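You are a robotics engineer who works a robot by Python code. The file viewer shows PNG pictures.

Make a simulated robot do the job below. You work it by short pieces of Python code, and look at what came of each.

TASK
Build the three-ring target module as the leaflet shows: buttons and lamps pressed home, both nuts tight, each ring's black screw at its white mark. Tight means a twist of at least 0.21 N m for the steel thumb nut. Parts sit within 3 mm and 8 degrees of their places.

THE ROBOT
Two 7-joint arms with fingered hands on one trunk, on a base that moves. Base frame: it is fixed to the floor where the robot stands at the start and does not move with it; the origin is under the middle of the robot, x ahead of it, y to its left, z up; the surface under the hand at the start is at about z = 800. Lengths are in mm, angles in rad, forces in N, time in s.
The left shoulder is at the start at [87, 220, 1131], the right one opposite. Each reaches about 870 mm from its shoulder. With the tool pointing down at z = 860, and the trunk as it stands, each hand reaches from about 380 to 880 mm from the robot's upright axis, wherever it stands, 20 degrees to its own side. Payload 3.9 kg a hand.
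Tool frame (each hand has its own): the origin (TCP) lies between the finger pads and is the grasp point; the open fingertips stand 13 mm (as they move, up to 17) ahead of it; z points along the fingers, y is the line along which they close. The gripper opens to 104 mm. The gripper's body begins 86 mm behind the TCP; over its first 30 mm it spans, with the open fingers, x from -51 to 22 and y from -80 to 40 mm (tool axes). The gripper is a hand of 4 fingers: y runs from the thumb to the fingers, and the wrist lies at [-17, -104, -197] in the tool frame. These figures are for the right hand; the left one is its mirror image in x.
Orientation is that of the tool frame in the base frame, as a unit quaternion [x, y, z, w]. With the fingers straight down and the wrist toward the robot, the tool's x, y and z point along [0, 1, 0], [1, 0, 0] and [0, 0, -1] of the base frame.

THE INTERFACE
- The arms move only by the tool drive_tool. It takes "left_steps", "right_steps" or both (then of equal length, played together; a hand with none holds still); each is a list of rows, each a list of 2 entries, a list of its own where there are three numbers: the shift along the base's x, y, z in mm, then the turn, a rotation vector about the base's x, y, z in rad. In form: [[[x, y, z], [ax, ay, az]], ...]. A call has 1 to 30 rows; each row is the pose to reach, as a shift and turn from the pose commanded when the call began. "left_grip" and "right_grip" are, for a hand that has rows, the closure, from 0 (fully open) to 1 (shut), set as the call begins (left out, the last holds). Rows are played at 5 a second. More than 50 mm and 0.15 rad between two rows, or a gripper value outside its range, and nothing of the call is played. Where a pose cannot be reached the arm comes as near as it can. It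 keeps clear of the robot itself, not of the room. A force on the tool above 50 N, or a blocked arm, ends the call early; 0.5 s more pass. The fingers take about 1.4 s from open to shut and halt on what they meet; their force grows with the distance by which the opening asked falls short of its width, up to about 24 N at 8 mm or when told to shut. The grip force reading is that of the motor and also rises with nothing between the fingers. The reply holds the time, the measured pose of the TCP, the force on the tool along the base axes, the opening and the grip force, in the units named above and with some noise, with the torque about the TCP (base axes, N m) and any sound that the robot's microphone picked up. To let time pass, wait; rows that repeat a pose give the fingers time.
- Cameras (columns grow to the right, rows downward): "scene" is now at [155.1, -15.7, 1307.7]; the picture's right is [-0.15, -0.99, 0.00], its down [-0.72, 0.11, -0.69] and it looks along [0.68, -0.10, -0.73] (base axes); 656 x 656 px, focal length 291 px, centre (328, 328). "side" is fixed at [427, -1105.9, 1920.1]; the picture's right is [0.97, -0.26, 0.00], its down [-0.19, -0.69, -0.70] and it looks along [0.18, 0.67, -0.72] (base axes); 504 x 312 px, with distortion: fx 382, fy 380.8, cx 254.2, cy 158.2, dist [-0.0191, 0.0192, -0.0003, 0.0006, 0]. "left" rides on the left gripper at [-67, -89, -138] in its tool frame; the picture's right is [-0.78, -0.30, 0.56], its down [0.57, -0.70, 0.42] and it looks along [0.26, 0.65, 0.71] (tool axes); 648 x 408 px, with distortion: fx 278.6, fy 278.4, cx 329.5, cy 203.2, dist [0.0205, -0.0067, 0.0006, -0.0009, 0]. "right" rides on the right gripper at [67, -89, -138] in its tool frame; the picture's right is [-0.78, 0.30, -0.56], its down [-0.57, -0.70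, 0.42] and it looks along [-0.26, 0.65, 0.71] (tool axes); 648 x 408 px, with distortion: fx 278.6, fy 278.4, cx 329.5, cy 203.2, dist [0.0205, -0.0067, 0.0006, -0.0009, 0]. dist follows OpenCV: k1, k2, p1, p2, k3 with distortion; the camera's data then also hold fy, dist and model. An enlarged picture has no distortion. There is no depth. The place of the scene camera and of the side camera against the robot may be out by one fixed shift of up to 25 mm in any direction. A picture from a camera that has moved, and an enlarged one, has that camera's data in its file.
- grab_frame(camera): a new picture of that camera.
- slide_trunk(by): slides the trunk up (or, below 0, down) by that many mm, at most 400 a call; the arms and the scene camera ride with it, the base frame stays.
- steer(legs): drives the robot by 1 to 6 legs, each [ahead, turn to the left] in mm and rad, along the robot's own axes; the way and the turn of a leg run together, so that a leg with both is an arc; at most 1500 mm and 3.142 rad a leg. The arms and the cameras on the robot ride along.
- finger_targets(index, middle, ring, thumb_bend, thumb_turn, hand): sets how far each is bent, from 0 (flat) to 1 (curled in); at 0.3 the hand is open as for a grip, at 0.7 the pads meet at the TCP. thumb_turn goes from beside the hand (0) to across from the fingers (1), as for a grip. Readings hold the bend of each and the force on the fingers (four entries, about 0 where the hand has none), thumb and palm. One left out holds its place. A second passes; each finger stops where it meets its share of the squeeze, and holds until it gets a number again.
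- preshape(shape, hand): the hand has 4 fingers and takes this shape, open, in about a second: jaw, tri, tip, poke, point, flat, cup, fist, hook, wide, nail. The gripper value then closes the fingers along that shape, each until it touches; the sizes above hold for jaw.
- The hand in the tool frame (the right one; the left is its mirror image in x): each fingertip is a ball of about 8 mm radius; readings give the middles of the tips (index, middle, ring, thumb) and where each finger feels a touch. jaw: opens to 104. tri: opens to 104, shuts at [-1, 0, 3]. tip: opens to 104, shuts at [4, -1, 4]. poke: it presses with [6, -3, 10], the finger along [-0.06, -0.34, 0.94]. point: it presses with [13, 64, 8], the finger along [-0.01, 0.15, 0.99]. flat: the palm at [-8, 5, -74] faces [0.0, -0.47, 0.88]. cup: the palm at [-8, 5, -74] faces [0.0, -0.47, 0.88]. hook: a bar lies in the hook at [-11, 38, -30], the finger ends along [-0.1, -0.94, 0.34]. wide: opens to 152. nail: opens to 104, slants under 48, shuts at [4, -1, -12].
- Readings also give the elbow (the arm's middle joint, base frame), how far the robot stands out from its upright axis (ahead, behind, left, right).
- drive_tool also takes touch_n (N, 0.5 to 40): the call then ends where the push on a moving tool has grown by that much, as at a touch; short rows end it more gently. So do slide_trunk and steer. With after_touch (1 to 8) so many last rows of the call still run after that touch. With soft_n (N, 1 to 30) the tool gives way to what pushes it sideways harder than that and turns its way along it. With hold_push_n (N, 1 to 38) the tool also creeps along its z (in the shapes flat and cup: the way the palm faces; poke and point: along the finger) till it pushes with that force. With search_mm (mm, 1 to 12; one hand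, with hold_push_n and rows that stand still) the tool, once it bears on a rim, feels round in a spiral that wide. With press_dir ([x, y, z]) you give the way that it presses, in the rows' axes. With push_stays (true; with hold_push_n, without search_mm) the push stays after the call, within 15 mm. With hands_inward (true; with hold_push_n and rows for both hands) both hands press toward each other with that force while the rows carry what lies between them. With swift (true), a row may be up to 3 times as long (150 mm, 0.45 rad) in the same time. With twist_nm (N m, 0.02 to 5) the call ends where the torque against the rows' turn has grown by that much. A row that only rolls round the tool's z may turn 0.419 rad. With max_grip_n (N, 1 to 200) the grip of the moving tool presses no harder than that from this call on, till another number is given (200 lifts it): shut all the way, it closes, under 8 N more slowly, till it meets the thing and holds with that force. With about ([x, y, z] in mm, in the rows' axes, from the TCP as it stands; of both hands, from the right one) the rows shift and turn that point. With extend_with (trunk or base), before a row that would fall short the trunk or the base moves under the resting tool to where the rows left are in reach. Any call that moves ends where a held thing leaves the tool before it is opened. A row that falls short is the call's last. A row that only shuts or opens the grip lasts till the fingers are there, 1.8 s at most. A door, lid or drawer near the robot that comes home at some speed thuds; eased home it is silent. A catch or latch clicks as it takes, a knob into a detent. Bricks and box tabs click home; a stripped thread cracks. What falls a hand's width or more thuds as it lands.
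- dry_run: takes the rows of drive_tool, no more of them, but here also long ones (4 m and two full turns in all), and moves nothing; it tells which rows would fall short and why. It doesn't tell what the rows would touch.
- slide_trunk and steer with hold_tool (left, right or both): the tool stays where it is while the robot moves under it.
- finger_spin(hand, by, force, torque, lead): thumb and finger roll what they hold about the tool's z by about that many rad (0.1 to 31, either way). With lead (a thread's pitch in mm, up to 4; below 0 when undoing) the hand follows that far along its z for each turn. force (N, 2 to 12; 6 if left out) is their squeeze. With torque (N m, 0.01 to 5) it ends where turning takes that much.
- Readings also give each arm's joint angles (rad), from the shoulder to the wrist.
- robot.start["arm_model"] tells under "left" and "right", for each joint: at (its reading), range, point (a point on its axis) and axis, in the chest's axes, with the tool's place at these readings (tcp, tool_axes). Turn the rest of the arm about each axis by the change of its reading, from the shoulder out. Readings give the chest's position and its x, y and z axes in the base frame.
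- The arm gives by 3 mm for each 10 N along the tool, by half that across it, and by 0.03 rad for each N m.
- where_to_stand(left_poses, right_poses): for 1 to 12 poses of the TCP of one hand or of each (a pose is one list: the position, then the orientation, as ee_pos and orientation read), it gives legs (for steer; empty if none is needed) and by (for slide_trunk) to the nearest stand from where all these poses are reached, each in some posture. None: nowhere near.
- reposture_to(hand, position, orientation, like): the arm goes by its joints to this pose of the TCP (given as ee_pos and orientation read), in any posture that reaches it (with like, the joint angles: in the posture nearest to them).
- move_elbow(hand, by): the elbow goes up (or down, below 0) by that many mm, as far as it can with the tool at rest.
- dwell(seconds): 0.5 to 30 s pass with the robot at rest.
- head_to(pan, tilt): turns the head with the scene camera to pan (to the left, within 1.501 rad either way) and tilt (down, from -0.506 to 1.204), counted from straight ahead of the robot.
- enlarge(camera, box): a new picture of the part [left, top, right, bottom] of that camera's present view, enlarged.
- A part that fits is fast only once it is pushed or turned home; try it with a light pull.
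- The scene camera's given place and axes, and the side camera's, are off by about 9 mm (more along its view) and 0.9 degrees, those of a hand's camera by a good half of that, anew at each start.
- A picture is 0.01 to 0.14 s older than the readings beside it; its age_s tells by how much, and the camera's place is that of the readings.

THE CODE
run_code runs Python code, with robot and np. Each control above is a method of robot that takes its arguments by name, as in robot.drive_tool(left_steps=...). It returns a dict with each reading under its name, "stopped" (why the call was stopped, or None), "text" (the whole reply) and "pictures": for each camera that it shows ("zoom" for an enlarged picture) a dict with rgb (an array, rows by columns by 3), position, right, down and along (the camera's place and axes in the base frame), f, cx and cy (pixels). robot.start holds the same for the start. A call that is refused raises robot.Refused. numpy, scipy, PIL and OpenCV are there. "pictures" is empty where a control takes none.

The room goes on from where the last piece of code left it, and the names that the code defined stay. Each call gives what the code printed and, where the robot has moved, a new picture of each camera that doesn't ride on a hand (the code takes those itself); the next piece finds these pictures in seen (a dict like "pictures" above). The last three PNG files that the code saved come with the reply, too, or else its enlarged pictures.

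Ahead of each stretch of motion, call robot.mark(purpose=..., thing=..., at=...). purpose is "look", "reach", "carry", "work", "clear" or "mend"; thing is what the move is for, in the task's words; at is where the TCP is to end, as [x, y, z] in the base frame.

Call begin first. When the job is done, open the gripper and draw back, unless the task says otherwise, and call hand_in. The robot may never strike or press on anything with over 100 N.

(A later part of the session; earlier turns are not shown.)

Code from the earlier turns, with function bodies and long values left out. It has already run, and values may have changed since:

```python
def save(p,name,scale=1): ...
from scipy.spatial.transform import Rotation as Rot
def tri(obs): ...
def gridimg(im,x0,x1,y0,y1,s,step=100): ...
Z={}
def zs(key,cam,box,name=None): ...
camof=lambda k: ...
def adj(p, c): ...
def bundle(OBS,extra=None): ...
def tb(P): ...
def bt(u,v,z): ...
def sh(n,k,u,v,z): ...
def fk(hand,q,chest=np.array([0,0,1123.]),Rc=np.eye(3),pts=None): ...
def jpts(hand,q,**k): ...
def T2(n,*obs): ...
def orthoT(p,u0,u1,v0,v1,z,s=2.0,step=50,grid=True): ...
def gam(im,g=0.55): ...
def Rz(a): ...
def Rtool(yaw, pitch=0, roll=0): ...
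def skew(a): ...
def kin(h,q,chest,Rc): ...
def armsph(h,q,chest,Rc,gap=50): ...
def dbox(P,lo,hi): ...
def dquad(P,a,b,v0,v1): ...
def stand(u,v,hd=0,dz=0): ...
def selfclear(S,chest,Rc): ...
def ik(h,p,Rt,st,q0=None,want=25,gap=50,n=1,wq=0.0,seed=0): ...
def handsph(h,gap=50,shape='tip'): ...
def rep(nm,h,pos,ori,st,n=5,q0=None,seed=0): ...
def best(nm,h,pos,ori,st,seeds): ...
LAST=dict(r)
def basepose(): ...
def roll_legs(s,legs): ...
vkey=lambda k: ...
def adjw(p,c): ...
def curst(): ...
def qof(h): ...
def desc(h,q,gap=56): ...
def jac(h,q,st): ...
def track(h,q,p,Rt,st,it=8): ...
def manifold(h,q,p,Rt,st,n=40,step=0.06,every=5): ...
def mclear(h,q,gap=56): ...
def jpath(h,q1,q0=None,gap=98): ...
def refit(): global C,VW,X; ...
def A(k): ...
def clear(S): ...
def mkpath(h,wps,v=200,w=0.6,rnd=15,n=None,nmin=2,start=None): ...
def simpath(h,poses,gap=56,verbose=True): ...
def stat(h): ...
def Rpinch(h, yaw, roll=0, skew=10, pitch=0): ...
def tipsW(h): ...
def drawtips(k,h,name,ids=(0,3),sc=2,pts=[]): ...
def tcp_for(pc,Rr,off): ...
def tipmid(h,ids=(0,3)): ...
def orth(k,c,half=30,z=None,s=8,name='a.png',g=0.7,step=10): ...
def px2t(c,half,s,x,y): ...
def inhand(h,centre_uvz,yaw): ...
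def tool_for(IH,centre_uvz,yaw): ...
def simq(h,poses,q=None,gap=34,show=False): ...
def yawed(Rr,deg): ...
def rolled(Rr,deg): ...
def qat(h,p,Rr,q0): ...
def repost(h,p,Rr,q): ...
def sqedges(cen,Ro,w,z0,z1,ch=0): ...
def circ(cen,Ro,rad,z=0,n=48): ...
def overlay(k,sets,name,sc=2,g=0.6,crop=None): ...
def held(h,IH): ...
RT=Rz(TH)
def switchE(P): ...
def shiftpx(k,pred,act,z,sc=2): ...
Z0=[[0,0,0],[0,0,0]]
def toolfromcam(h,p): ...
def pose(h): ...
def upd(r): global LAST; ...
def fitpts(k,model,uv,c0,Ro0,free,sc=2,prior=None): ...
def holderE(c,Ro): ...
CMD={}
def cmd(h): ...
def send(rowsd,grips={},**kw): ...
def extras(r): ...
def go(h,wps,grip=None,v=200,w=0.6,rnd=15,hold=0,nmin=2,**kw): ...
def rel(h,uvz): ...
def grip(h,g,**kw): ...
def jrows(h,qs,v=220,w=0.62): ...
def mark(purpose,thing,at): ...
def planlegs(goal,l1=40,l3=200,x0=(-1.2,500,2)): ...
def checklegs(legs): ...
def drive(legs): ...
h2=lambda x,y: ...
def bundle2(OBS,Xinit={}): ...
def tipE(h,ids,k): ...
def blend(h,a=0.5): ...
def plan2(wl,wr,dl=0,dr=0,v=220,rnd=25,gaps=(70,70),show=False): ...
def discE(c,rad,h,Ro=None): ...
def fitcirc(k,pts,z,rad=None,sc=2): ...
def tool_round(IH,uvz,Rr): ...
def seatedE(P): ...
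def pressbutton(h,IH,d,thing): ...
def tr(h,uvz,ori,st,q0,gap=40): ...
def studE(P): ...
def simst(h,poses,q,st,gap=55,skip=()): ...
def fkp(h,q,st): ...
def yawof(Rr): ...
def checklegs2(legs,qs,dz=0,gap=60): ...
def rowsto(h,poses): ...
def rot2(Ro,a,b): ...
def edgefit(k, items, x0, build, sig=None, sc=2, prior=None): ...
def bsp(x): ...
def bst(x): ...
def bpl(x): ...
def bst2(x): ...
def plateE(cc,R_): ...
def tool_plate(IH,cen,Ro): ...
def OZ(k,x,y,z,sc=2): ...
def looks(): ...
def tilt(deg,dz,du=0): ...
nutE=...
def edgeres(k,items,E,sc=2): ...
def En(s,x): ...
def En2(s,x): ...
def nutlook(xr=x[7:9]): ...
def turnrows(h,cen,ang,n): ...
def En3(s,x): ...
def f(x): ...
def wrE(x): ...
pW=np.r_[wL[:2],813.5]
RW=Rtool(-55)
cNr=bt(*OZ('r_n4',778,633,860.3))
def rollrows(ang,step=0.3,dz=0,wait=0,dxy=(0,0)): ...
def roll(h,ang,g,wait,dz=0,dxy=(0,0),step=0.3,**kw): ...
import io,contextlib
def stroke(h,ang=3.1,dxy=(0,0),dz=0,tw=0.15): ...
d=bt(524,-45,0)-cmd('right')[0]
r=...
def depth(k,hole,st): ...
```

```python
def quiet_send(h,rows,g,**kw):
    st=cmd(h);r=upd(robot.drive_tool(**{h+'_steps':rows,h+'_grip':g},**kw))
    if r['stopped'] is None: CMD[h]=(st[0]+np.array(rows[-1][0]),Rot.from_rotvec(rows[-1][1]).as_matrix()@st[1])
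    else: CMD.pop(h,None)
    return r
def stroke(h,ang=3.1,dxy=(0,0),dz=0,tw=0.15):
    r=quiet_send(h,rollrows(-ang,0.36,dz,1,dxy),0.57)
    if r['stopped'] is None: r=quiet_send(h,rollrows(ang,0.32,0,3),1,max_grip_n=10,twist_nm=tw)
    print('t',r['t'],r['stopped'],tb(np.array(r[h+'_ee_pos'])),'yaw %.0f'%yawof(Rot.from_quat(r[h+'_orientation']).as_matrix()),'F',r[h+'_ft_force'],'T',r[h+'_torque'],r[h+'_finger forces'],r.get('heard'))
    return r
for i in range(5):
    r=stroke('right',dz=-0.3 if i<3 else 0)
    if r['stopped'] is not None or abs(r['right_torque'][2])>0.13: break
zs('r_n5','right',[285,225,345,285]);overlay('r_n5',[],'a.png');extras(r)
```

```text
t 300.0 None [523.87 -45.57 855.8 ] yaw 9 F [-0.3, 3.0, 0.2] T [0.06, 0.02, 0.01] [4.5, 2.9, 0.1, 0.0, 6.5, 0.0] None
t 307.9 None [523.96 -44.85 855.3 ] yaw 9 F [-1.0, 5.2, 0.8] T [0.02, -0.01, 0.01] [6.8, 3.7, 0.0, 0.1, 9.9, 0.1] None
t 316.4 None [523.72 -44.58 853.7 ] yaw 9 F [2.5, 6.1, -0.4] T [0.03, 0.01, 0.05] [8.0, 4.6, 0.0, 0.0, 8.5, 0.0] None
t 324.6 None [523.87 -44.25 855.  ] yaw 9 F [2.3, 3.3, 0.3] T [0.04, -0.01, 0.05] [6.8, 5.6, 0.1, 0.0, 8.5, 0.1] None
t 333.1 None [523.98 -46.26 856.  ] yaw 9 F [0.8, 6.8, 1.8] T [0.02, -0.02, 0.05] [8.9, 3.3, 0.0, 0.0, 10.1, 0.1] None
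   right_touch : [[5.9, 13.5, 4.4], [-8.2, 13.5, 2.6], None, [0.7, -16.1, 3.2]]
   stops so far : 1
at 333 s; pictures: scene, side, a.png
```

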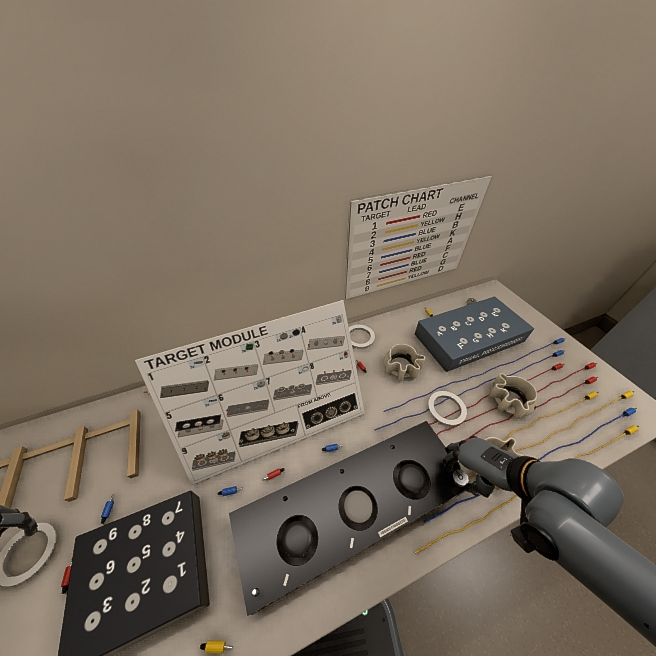

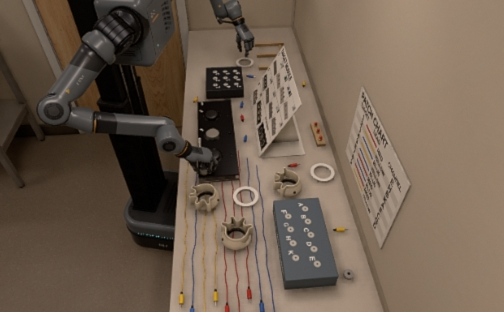

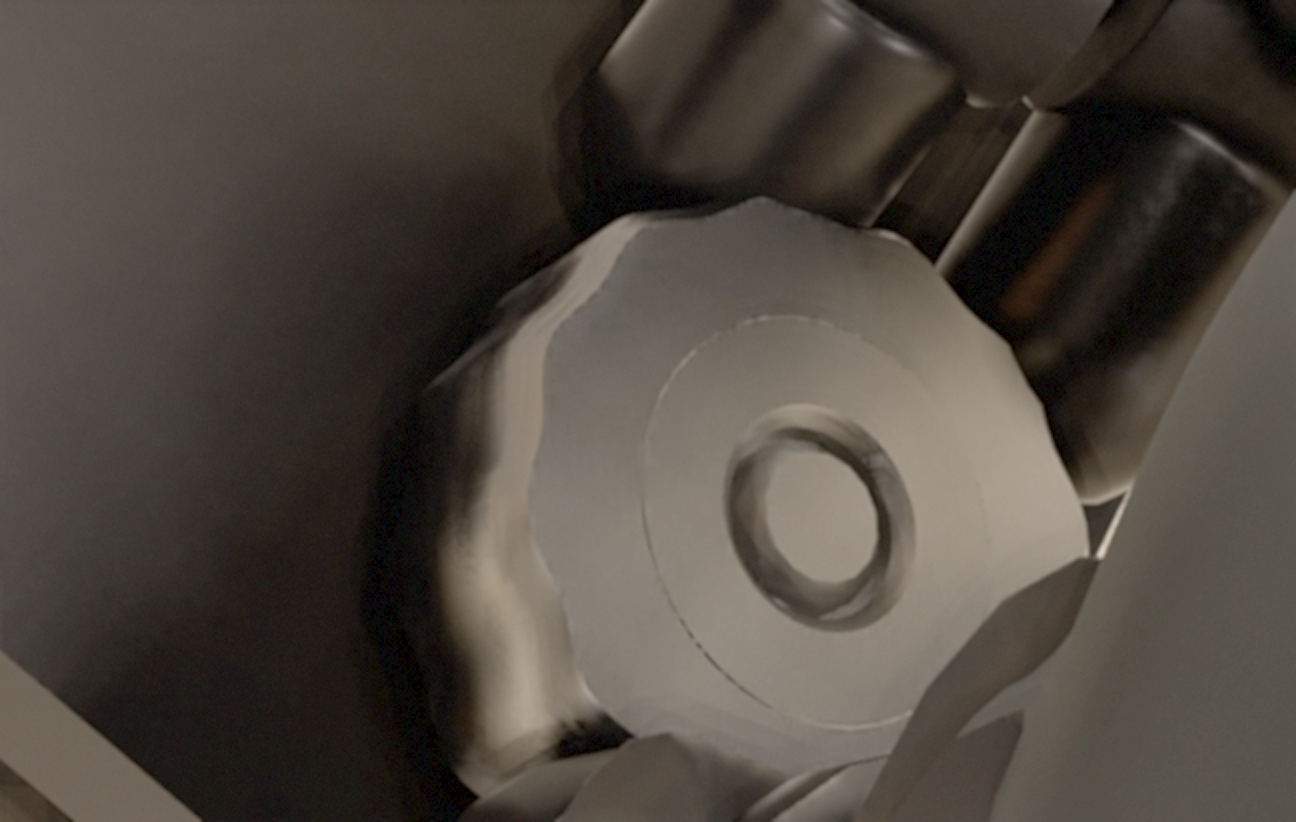

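```python
for i in range(4):
    r=stroke('right',dxy=(0.3,1.5) if i==0 else (0,0),dz=-0.3 if i==0 else 0)
    if r['stopped'] is not None or abs(r['right_torque'][2])>0.13: break
zs('r_n5','right',[285,225,345,285]);overlay('r_n5',[],'a.png');extras(r)
```

```text
t 339.6 stopped in row 13 (right hand): the torque grew by the amount asked; the commanded pose is now the measured one [524.09 -45.64 854.  ] yaw 40 F [-1.5, 0.6, 0.6] T [0.03, 0.01, 0.09] [7.0, 4.0, 0.0, 0.0, 10.1, 0.0] None
   right_touch : [[5.9, 16.2, 4.0], [-8.2, 13.0, 2.6], None, [1.6, -14.6, 2.6]]
   stops so far : 1
at 340 s; pictures: scene, side, a.png
```

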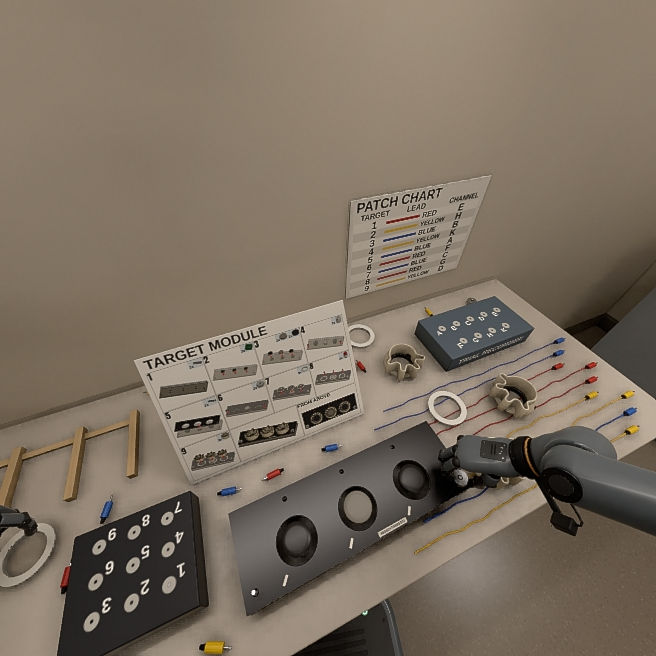

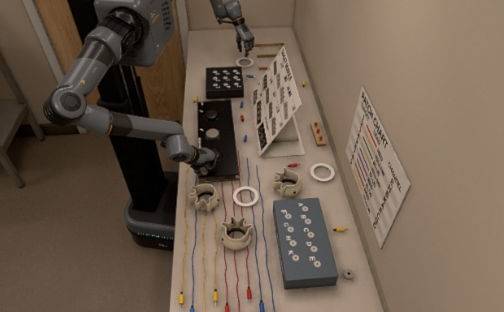

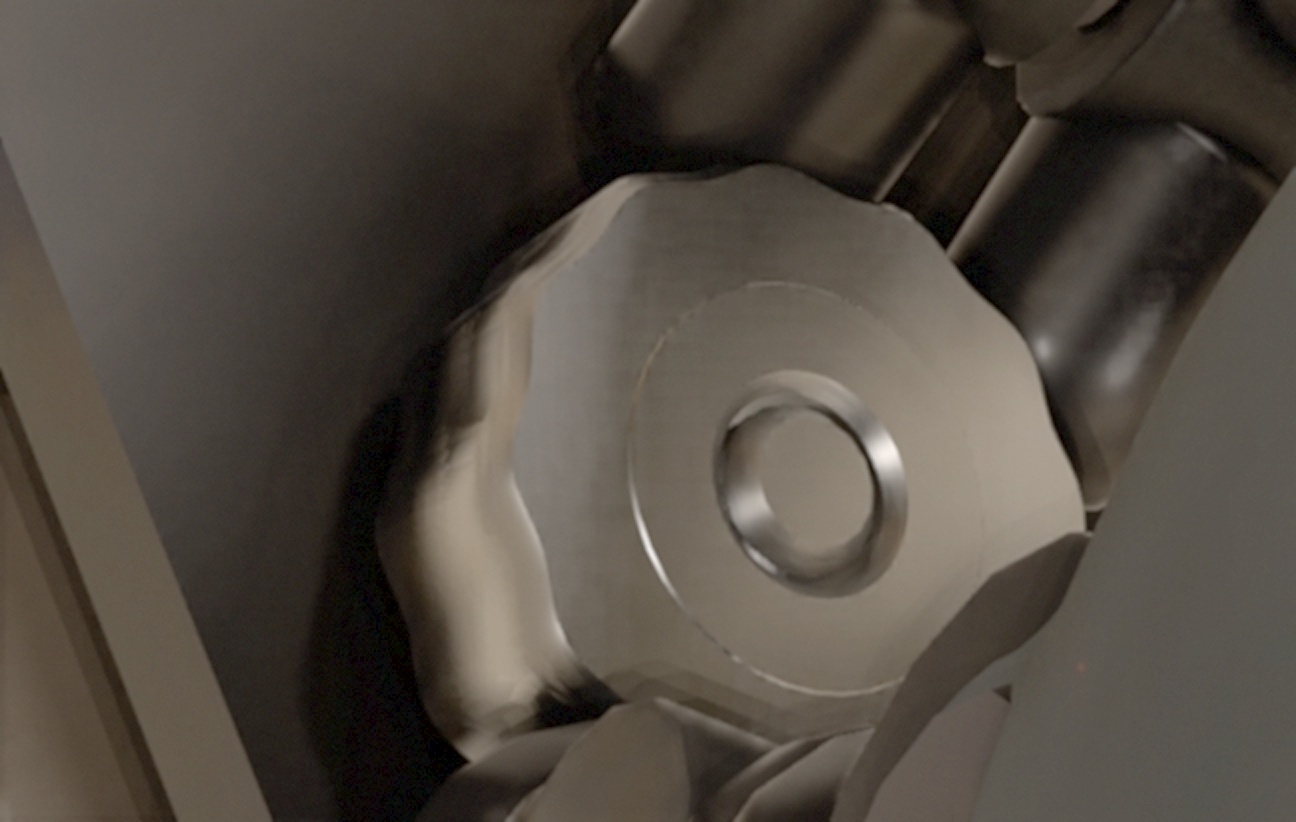

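```python
rows=[Z0,Z0]+[[[0,0,0],[0,0,-0.05*i]] for i in range(1,21)]
r=send({'right':rows},{'right':1},max_grip_n=200,twist_nm=0.23)
print(r['text'][-500:])
zs('r_n5','right',[285,225,345,285]);overlay('r_n5',[],'a.png')
```

```text
right t 344.4 stopped stopped in row 12 (right hand): the torque grew by the amount asked; the commanded pose is now the measured one tcp [522.92 -44.38 853.77] yaw 15.3 F [-1.1, 1.4, -0.8] T [0.02, -0.03, 0.28] gap 20.6 gf 23.9 [15.3, 10.6, 0.0, 0.1, 23.8, 0.0]
  q [-0.69  0.98 -0.24  2.22  0.65 -0.55 -0.07] rm r1 15 99 hand top 13 24 own 152 elb [ 112.  -83. 1204.]
   right_touch : [[5.8, 15.2, 4.1], [-9.2, 12.9, 4.0], None, [0.1, -14.6, 2.9]]
   stops so far : 1
 -98.1, 1205.7]
right joints allow a turn about the tool's z of: [1.047, -4.538]
trunk travel left (down, up): [-785.0, 155.0]
robot x, y, heading: [343.5, 285.9, -0.41]
stands out: [392.0, 240.0, 646.0, 528.0]
chest position: [340.0, 284.2, 1333.1]
chest axes: [[0.9145, -0.4045, 0.0001], [0.4045, 0.9145, 0.0004], [-0.0002, -0.0003, 1.0]]
head pan, tilt: [-0.148, 0.813]
stops so far: 1
stopped in row 12 (right hand): the torque grew by the amount asked; the commanded pose is now the measured one
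at 344 s; pictures: scene, side, a.png
```

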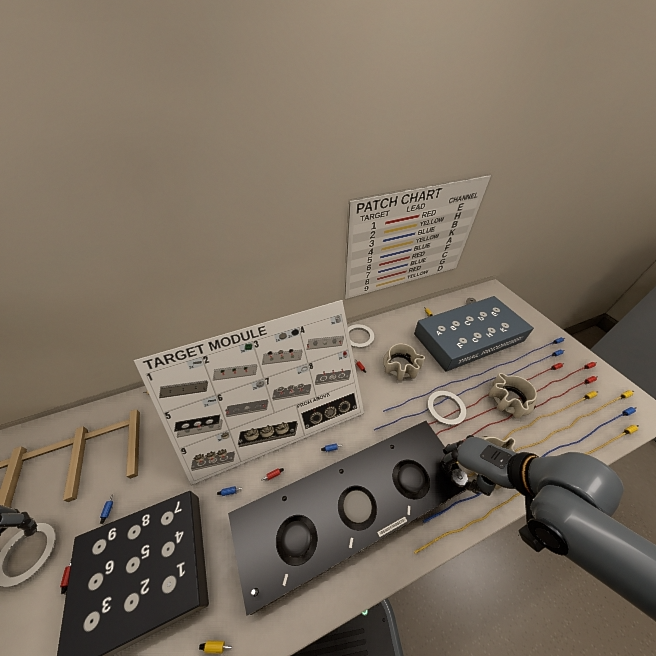

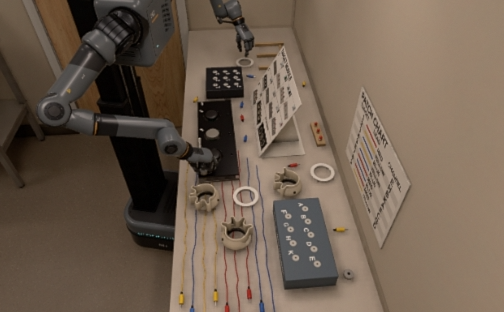

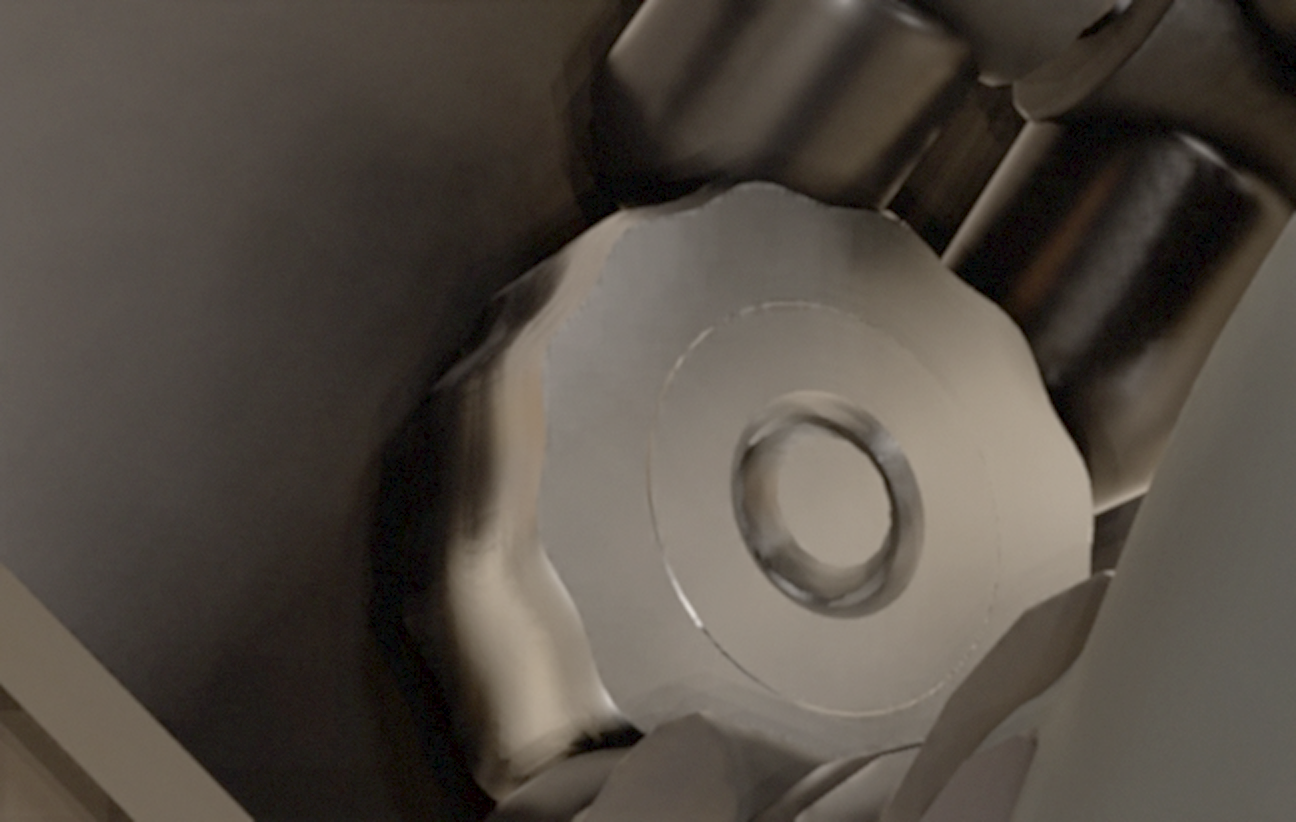

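```python
r=send({'right':[[[0,0,0],[0,0,-0.04]],[[0,0,0],[0,0,-0.08]],[[0,0,0],[0,0,-0.11]],[[0,0,0],[0,0,-0.11]]]},twist_nm=0.12)
print([robot.grab_frame(camera='right').get('right_torque') for i in range(2)])
```

```text
right t 345.2 stopped None tcp [522.9  -46.27 854.68] yaw 9.4 F [-2.5, 1.1, 0.7] T [0.02, 0.0, 0.34] gap 20.4 gf 24.4 [13.9, 9.3, 0.0, 0.0, 25.3, 0.1]
  q [-0.71  0.88 -0.22  2.22  0.55 -0.59  0.01] rm r1 15 99 hand r1 17 23 own 144 elb [ 100.  -58. 1187.]
  off cmd [-0.02 -1.89  0.91] [ 0.11 -0.02  0.45]
   right_touch : [[6.5, 14.7, 3.9], [-8.3, 13.1, 3.9], None, [0.3, -15.5, 4.1]]
   stops so far : 1
[None, None]
at 345 s; pictures: scene, side
```

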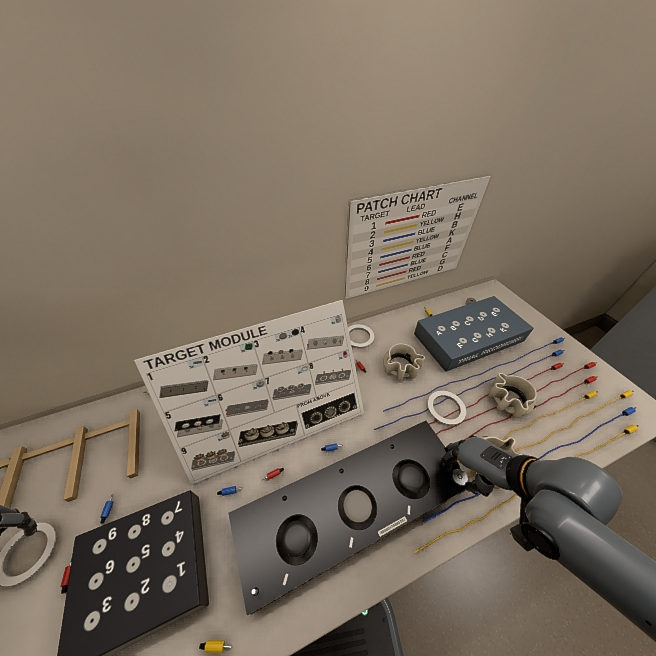

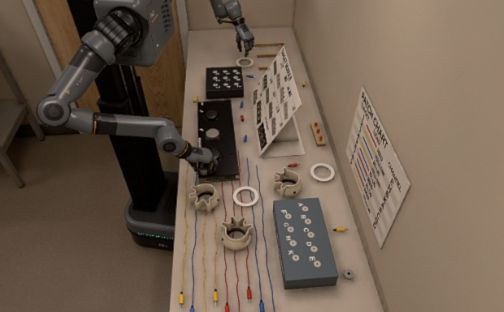

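```python
p0=cmd('right')[0]
wr=[(p0+[0,0,35],None),(bt(560,-120,945),Rtool(35))]
wl=[(pW+[0,0,32],RW)]
mark('reach','left white ring',pW)
r=upd(robot.preshape(shape='tri',hand='left'))
out,dm,res=plan2(wl,wr,dr=2,gaps=(104,44),rnd=12,v=120)
mark('clear','first thumb nut',wr[-1][0])
r=send(out,{'right':0.57})
zs('l_w1','left',[260,120,540,400]);overlay('l_w1',[list(wrE([751.5,763.5,47,34,10.4,3.3,0.8]).values()),tipE('left',(0,1,3),'l_w1')],'a.png',g=0.9)
print(LAST['left_fingertips'])
zs('sd_lamp','side',[298,115,340,157]);overlay('sd_lamp',[],'b.png')
save(Z['sc_cab'],'c.png')
```

```text
rows 11 arms apart 551
left {'q': array([ 0.82,  1.65, -2.17,  1.54,  0.7 ,  0.62,  0.43]), 'emax': np.float64(0.0), 'clear': 39, 'own': 265, 'dq': np.float64(0.06)}
right {'q': array([-0.62,  1.52,  0.04,  2.15,  1.74, -0.57, -0.75]), 'emax': np.float64(0.0), 'clear': 23, 'own': 138, 'dq': np.float64(0.31)}
left t 348.9 stopped None tcp [753.48 765.56 841.72] yaw -55.1 F [-0.1, 0.5, 0.6] T [-0.01, -0.02, 0.0] gap 97.5 gf 0.0 [0.0, 0.1, 0.0, 0.0, 0.0, 0.0]
  q [ 0.79  1.63 -2.16  1.51  0.69  0.63  0.44] rm batt 15 149 hand batt 13 43 own 265 elb [ 559.  785. 1349.]
  off cmd [ 1.98  2.06 -3.78] [ 0.13  0.32 -0.13]
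right t 348.9 stopped None tcp [ 558.64 -122.48  943.13] yaw 34.5 F [-1.0, 0.9, 0.3] T [0.0, -0.02, -0.01] gap 45.1 gf 0.1 [0.0, 0.0, 0.0, 0.0, 0.0, 0.0]
  q [-0.61  1.46  0.05  2.15  1.67 -0.61 -0.73] ] arm r1 15 188 hand r1 10 85 own 266 elb [ 176. -163. 1312.]
  off cmd [-1.36 -2.48 -1.87] [-0.27  0.14 -0.53]
   stops so far : 1
[[-12.1, 58.7, 2.8], [10.9, 59.6, 4.1], [29.6, -6.9, -54.7], [-0.5, -60.0, 1.2]]
at 352 s; pictures: scene, side, a.png, b.png, c.png
```

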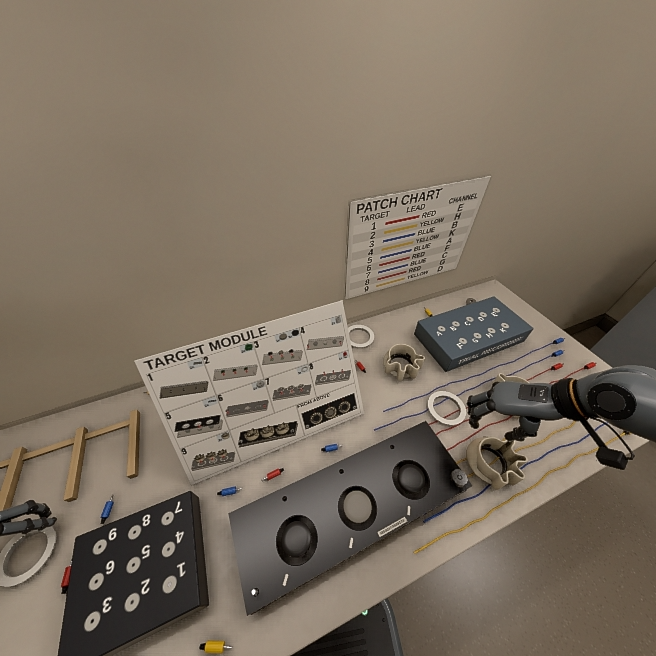

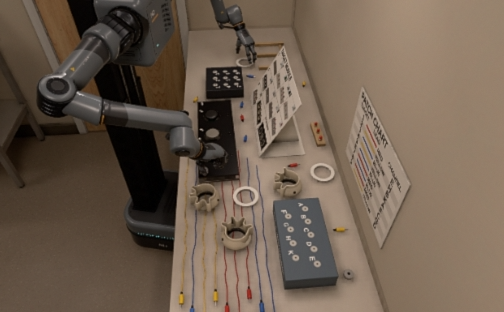

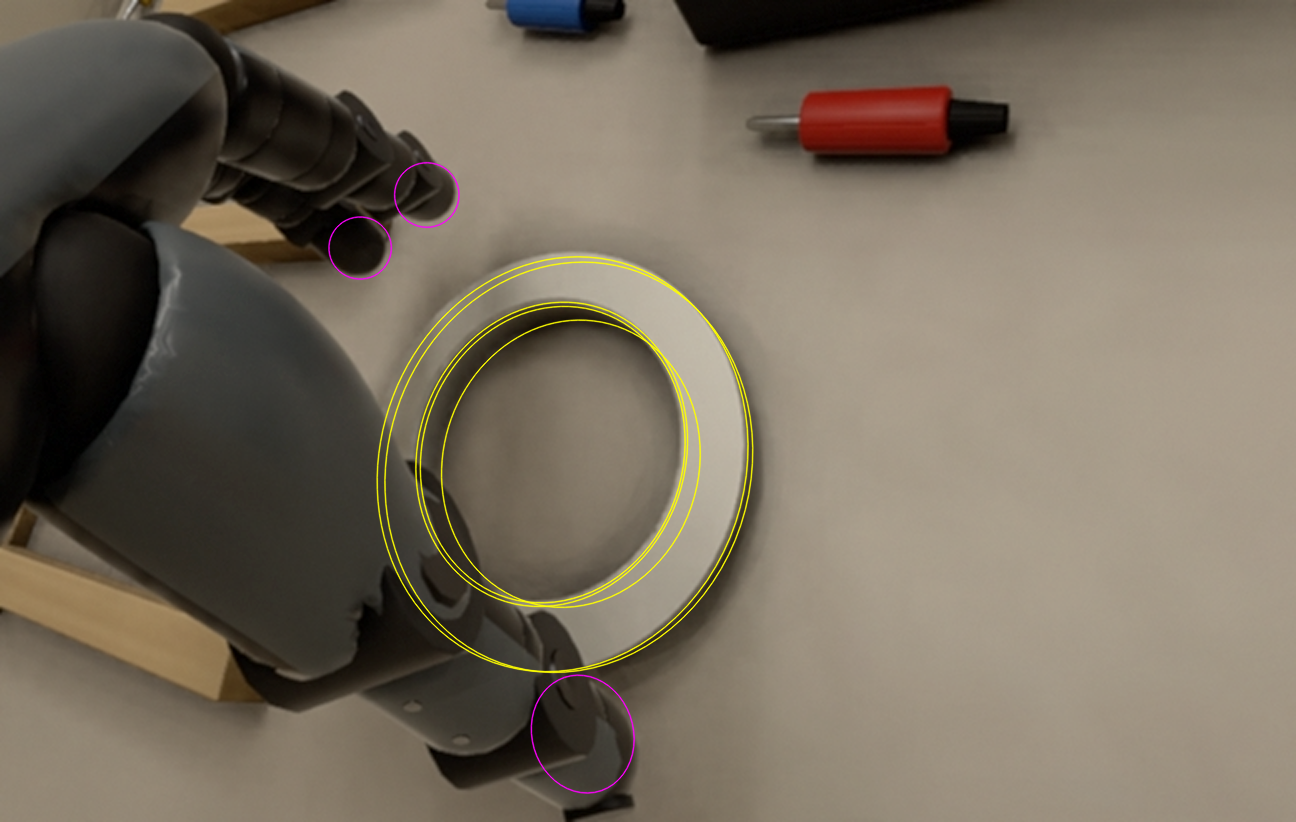

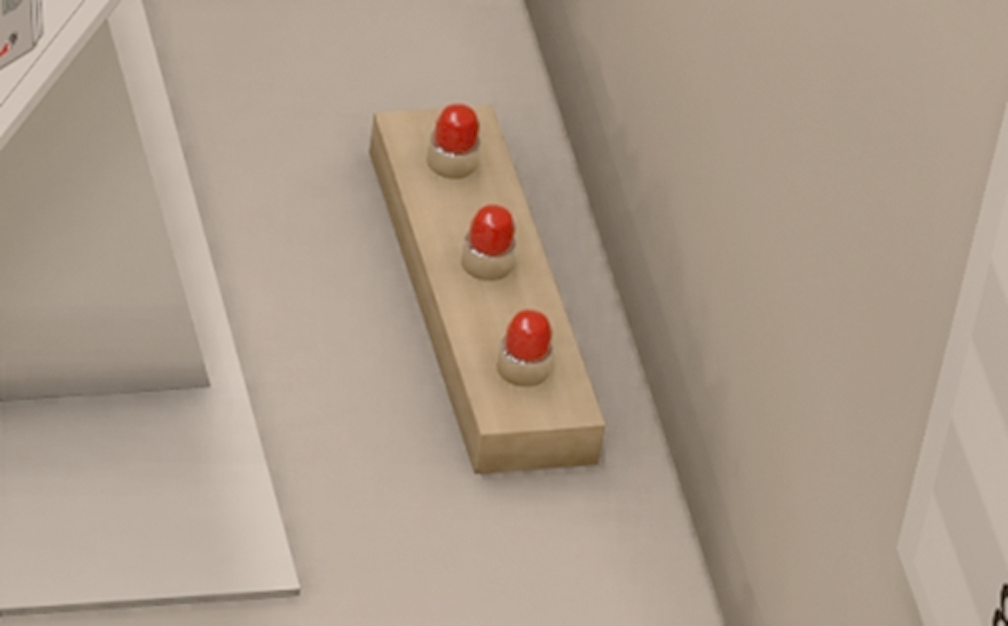

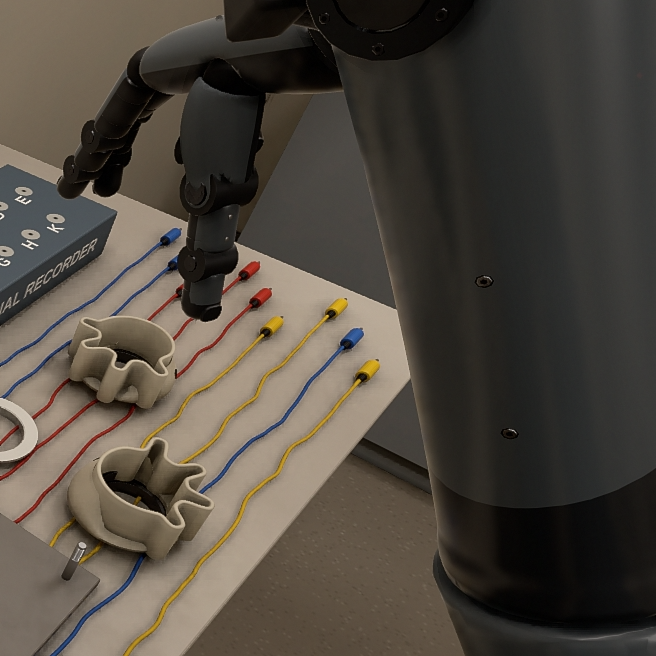

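```python
it=[('o',[(580,252),(744,440),(450,300),(690,295),(700,595),(620,655)]),('i',[(565,299),(682,440),(560,600),(640,560)])]
x=edgefit('l_w1',it,[751.5,763.5,47,34,10.4,3.3,0.8],wrE,sig=[20,20,.3,.3,.1,.1,.1]);print(x)
RWp=Rtool(-55,1.0)
if (RWp@[0,-60,0])[2]>0: RWp=Rtool(-55,-1.0)
blend('left',0.7)
pW=tcp_for(bt(x[0],x[1],806),RWp,(-0.3,-0.4,2.5))
mark('reach','left white ring',pW)
r=go('left',[(pW+[0,0,20],RWp),(pW,RWp)],v=22,rnd=3,touch_n=2)
zs('l_w2','left',[260,120,540,400]);overlay('l_w2',[list(wrE(x).values()),tipE('left',(0,1,3),'l_w2')],'a.png',g=0.9);print(tb(tipsW('left')))
zs('sd_wL','side',[225,42,265,72]);overlay('sd_wL',[],'b.png')
```

```text
rms px 2.05
[752.36 763.13  47.95  34.19  10.43   3.3    0.82]
left t 354.8 stopped stopped in row 10 (left hand): the force on the tool changed by as much as was asked; the commanded pose now lies on the row's line, as far along as the tool got tcp [753.7  761.38 810.67] yaw -55.1 F [0.3, 0.3, 0.3] T [-0.01, 0.03, 0.0] gap 97.5 gf 0.0 [0.1, 0.5, 0.1, 0.0, 0.0, 0.0]
  q [ 0.71  1.53 -2.12  1.42  0.79  0.67  0.38] rm batt 15 121 hand batt 13 23 own 263 elb [ 569.  779. 1321.]
   left_touch : [None, [13.2, 63.2, 11.9], None, None]
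   stops so far : 1
[[777.33 706.26 808.7 ]
 [796.72 718.65 807.3 ]
 [773.84 784.69 865.13]
 [719.   810.3  808.68]]
at 357 s; pictures: scene, side, a.png, b.png
```

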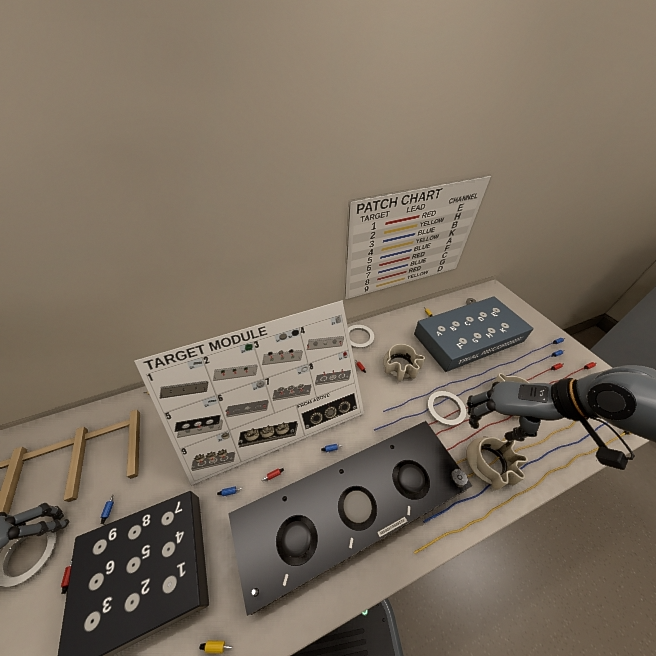

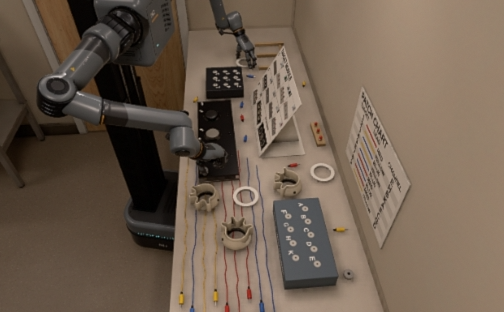

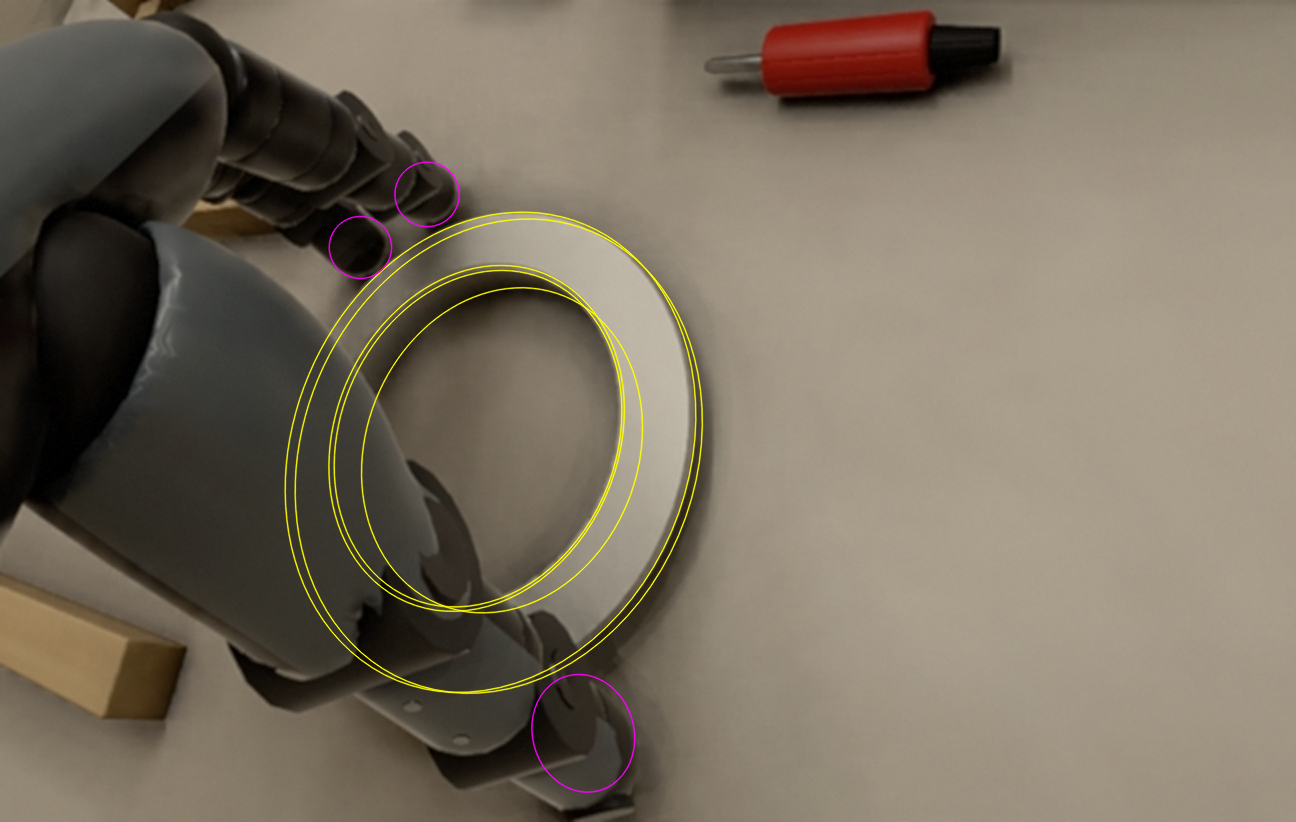

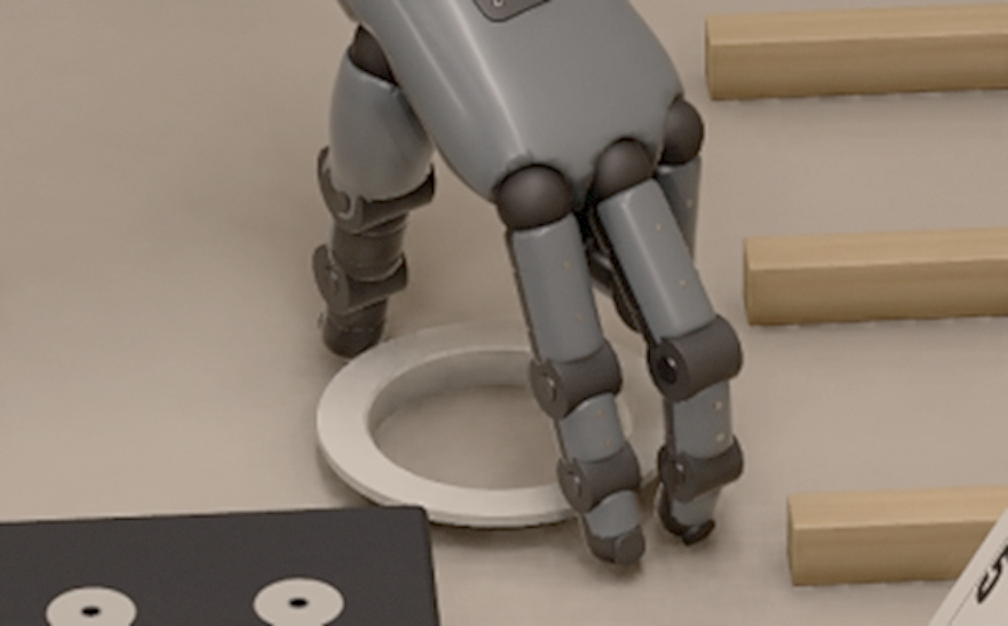

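```python
r=send({'left':[[[-0.6,0.9,0.7],[0,0,0]]]*4},{'left':1},max_grip_n=10)
print(LAST['left_fingertips'])
p,Rr=pose('left');
mark('carry','left white ring',rel('left',(0,0,25)))
zs('l_w2','left',[260,120,540,400]);overlay('l_w2',[list(wrE([x[0],x[1],47,34,10.4,3.3,0.8]).values()),tipE('left',(0,1,3),'l_w2')],'a.png',g=0.9)
r=go('left',[(rel('left',(0,0,25)),None)],v=45)
zs('l_w3','left',[260,120,540,400]);overlay('l_w3',[],'b.png',g=0.9)
zs('sd_wL','side',[225,38,265,68]);overlay('sd_wL',[],'c.png')
```

```text
left t 358.4 stopped None tcp [753.43 762.98 811.64] yaw -55.1 F [0.5, -0.2, 1.1] T [0.07, 0.05, 0.0] gap 90.3 gf 10.3 [5.3, 3.8, 0.1, 0.0, 9.0, 0.1]
  q [ 0.71  1.53 -2.12  1.42  0.78  0.67  0.38] rm batt 15 122 hand batt 13 24 own 263 elb [ 569.  780. 1322.]
  off cmd [0.47 0.81 0.27] [0.03 0.06 0.03]
   left_touch : [[-10.4, 46.6, 3.3], [10.0, 46.8, 2.7], None, [0.2, -44.8, 1.3]]
   stops so far : 1
[[-12.1, 53.3, 4.1], [10.7, 53.2, 4.0], [29.8, -6.9, -57.4], [0.0, -51.8, 3.0]]
left t 359.7 stopped None tcp [752.26 763.69 836.24] yaw -55.1 F [0.5, -0.2, -0.4] T [-0.02, -0.01, -0.04] gap 87.8 gf 10.0 [5.8, 4.7, 0.0, 0.0, 10.3, 0.0]
  q [ 0.76  1.62 -2.13  1.49  0.71  0.65  0.42] rm batt 15 144 hand batt 13 40 own 265 elb [ 559.  785. 1343.]
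  off cmd [-0.71  1.52 -0.13] [0.12 0.01 0.07]
   left_touch : [[-11.3, 46.9, 3.4], [9.8, 47.0, 3.8], None, [0.5, -46.0, 1.2]]
   stops so far : 1
at 360 s; pictures: scene, side, a.png, b.png, c.png
```

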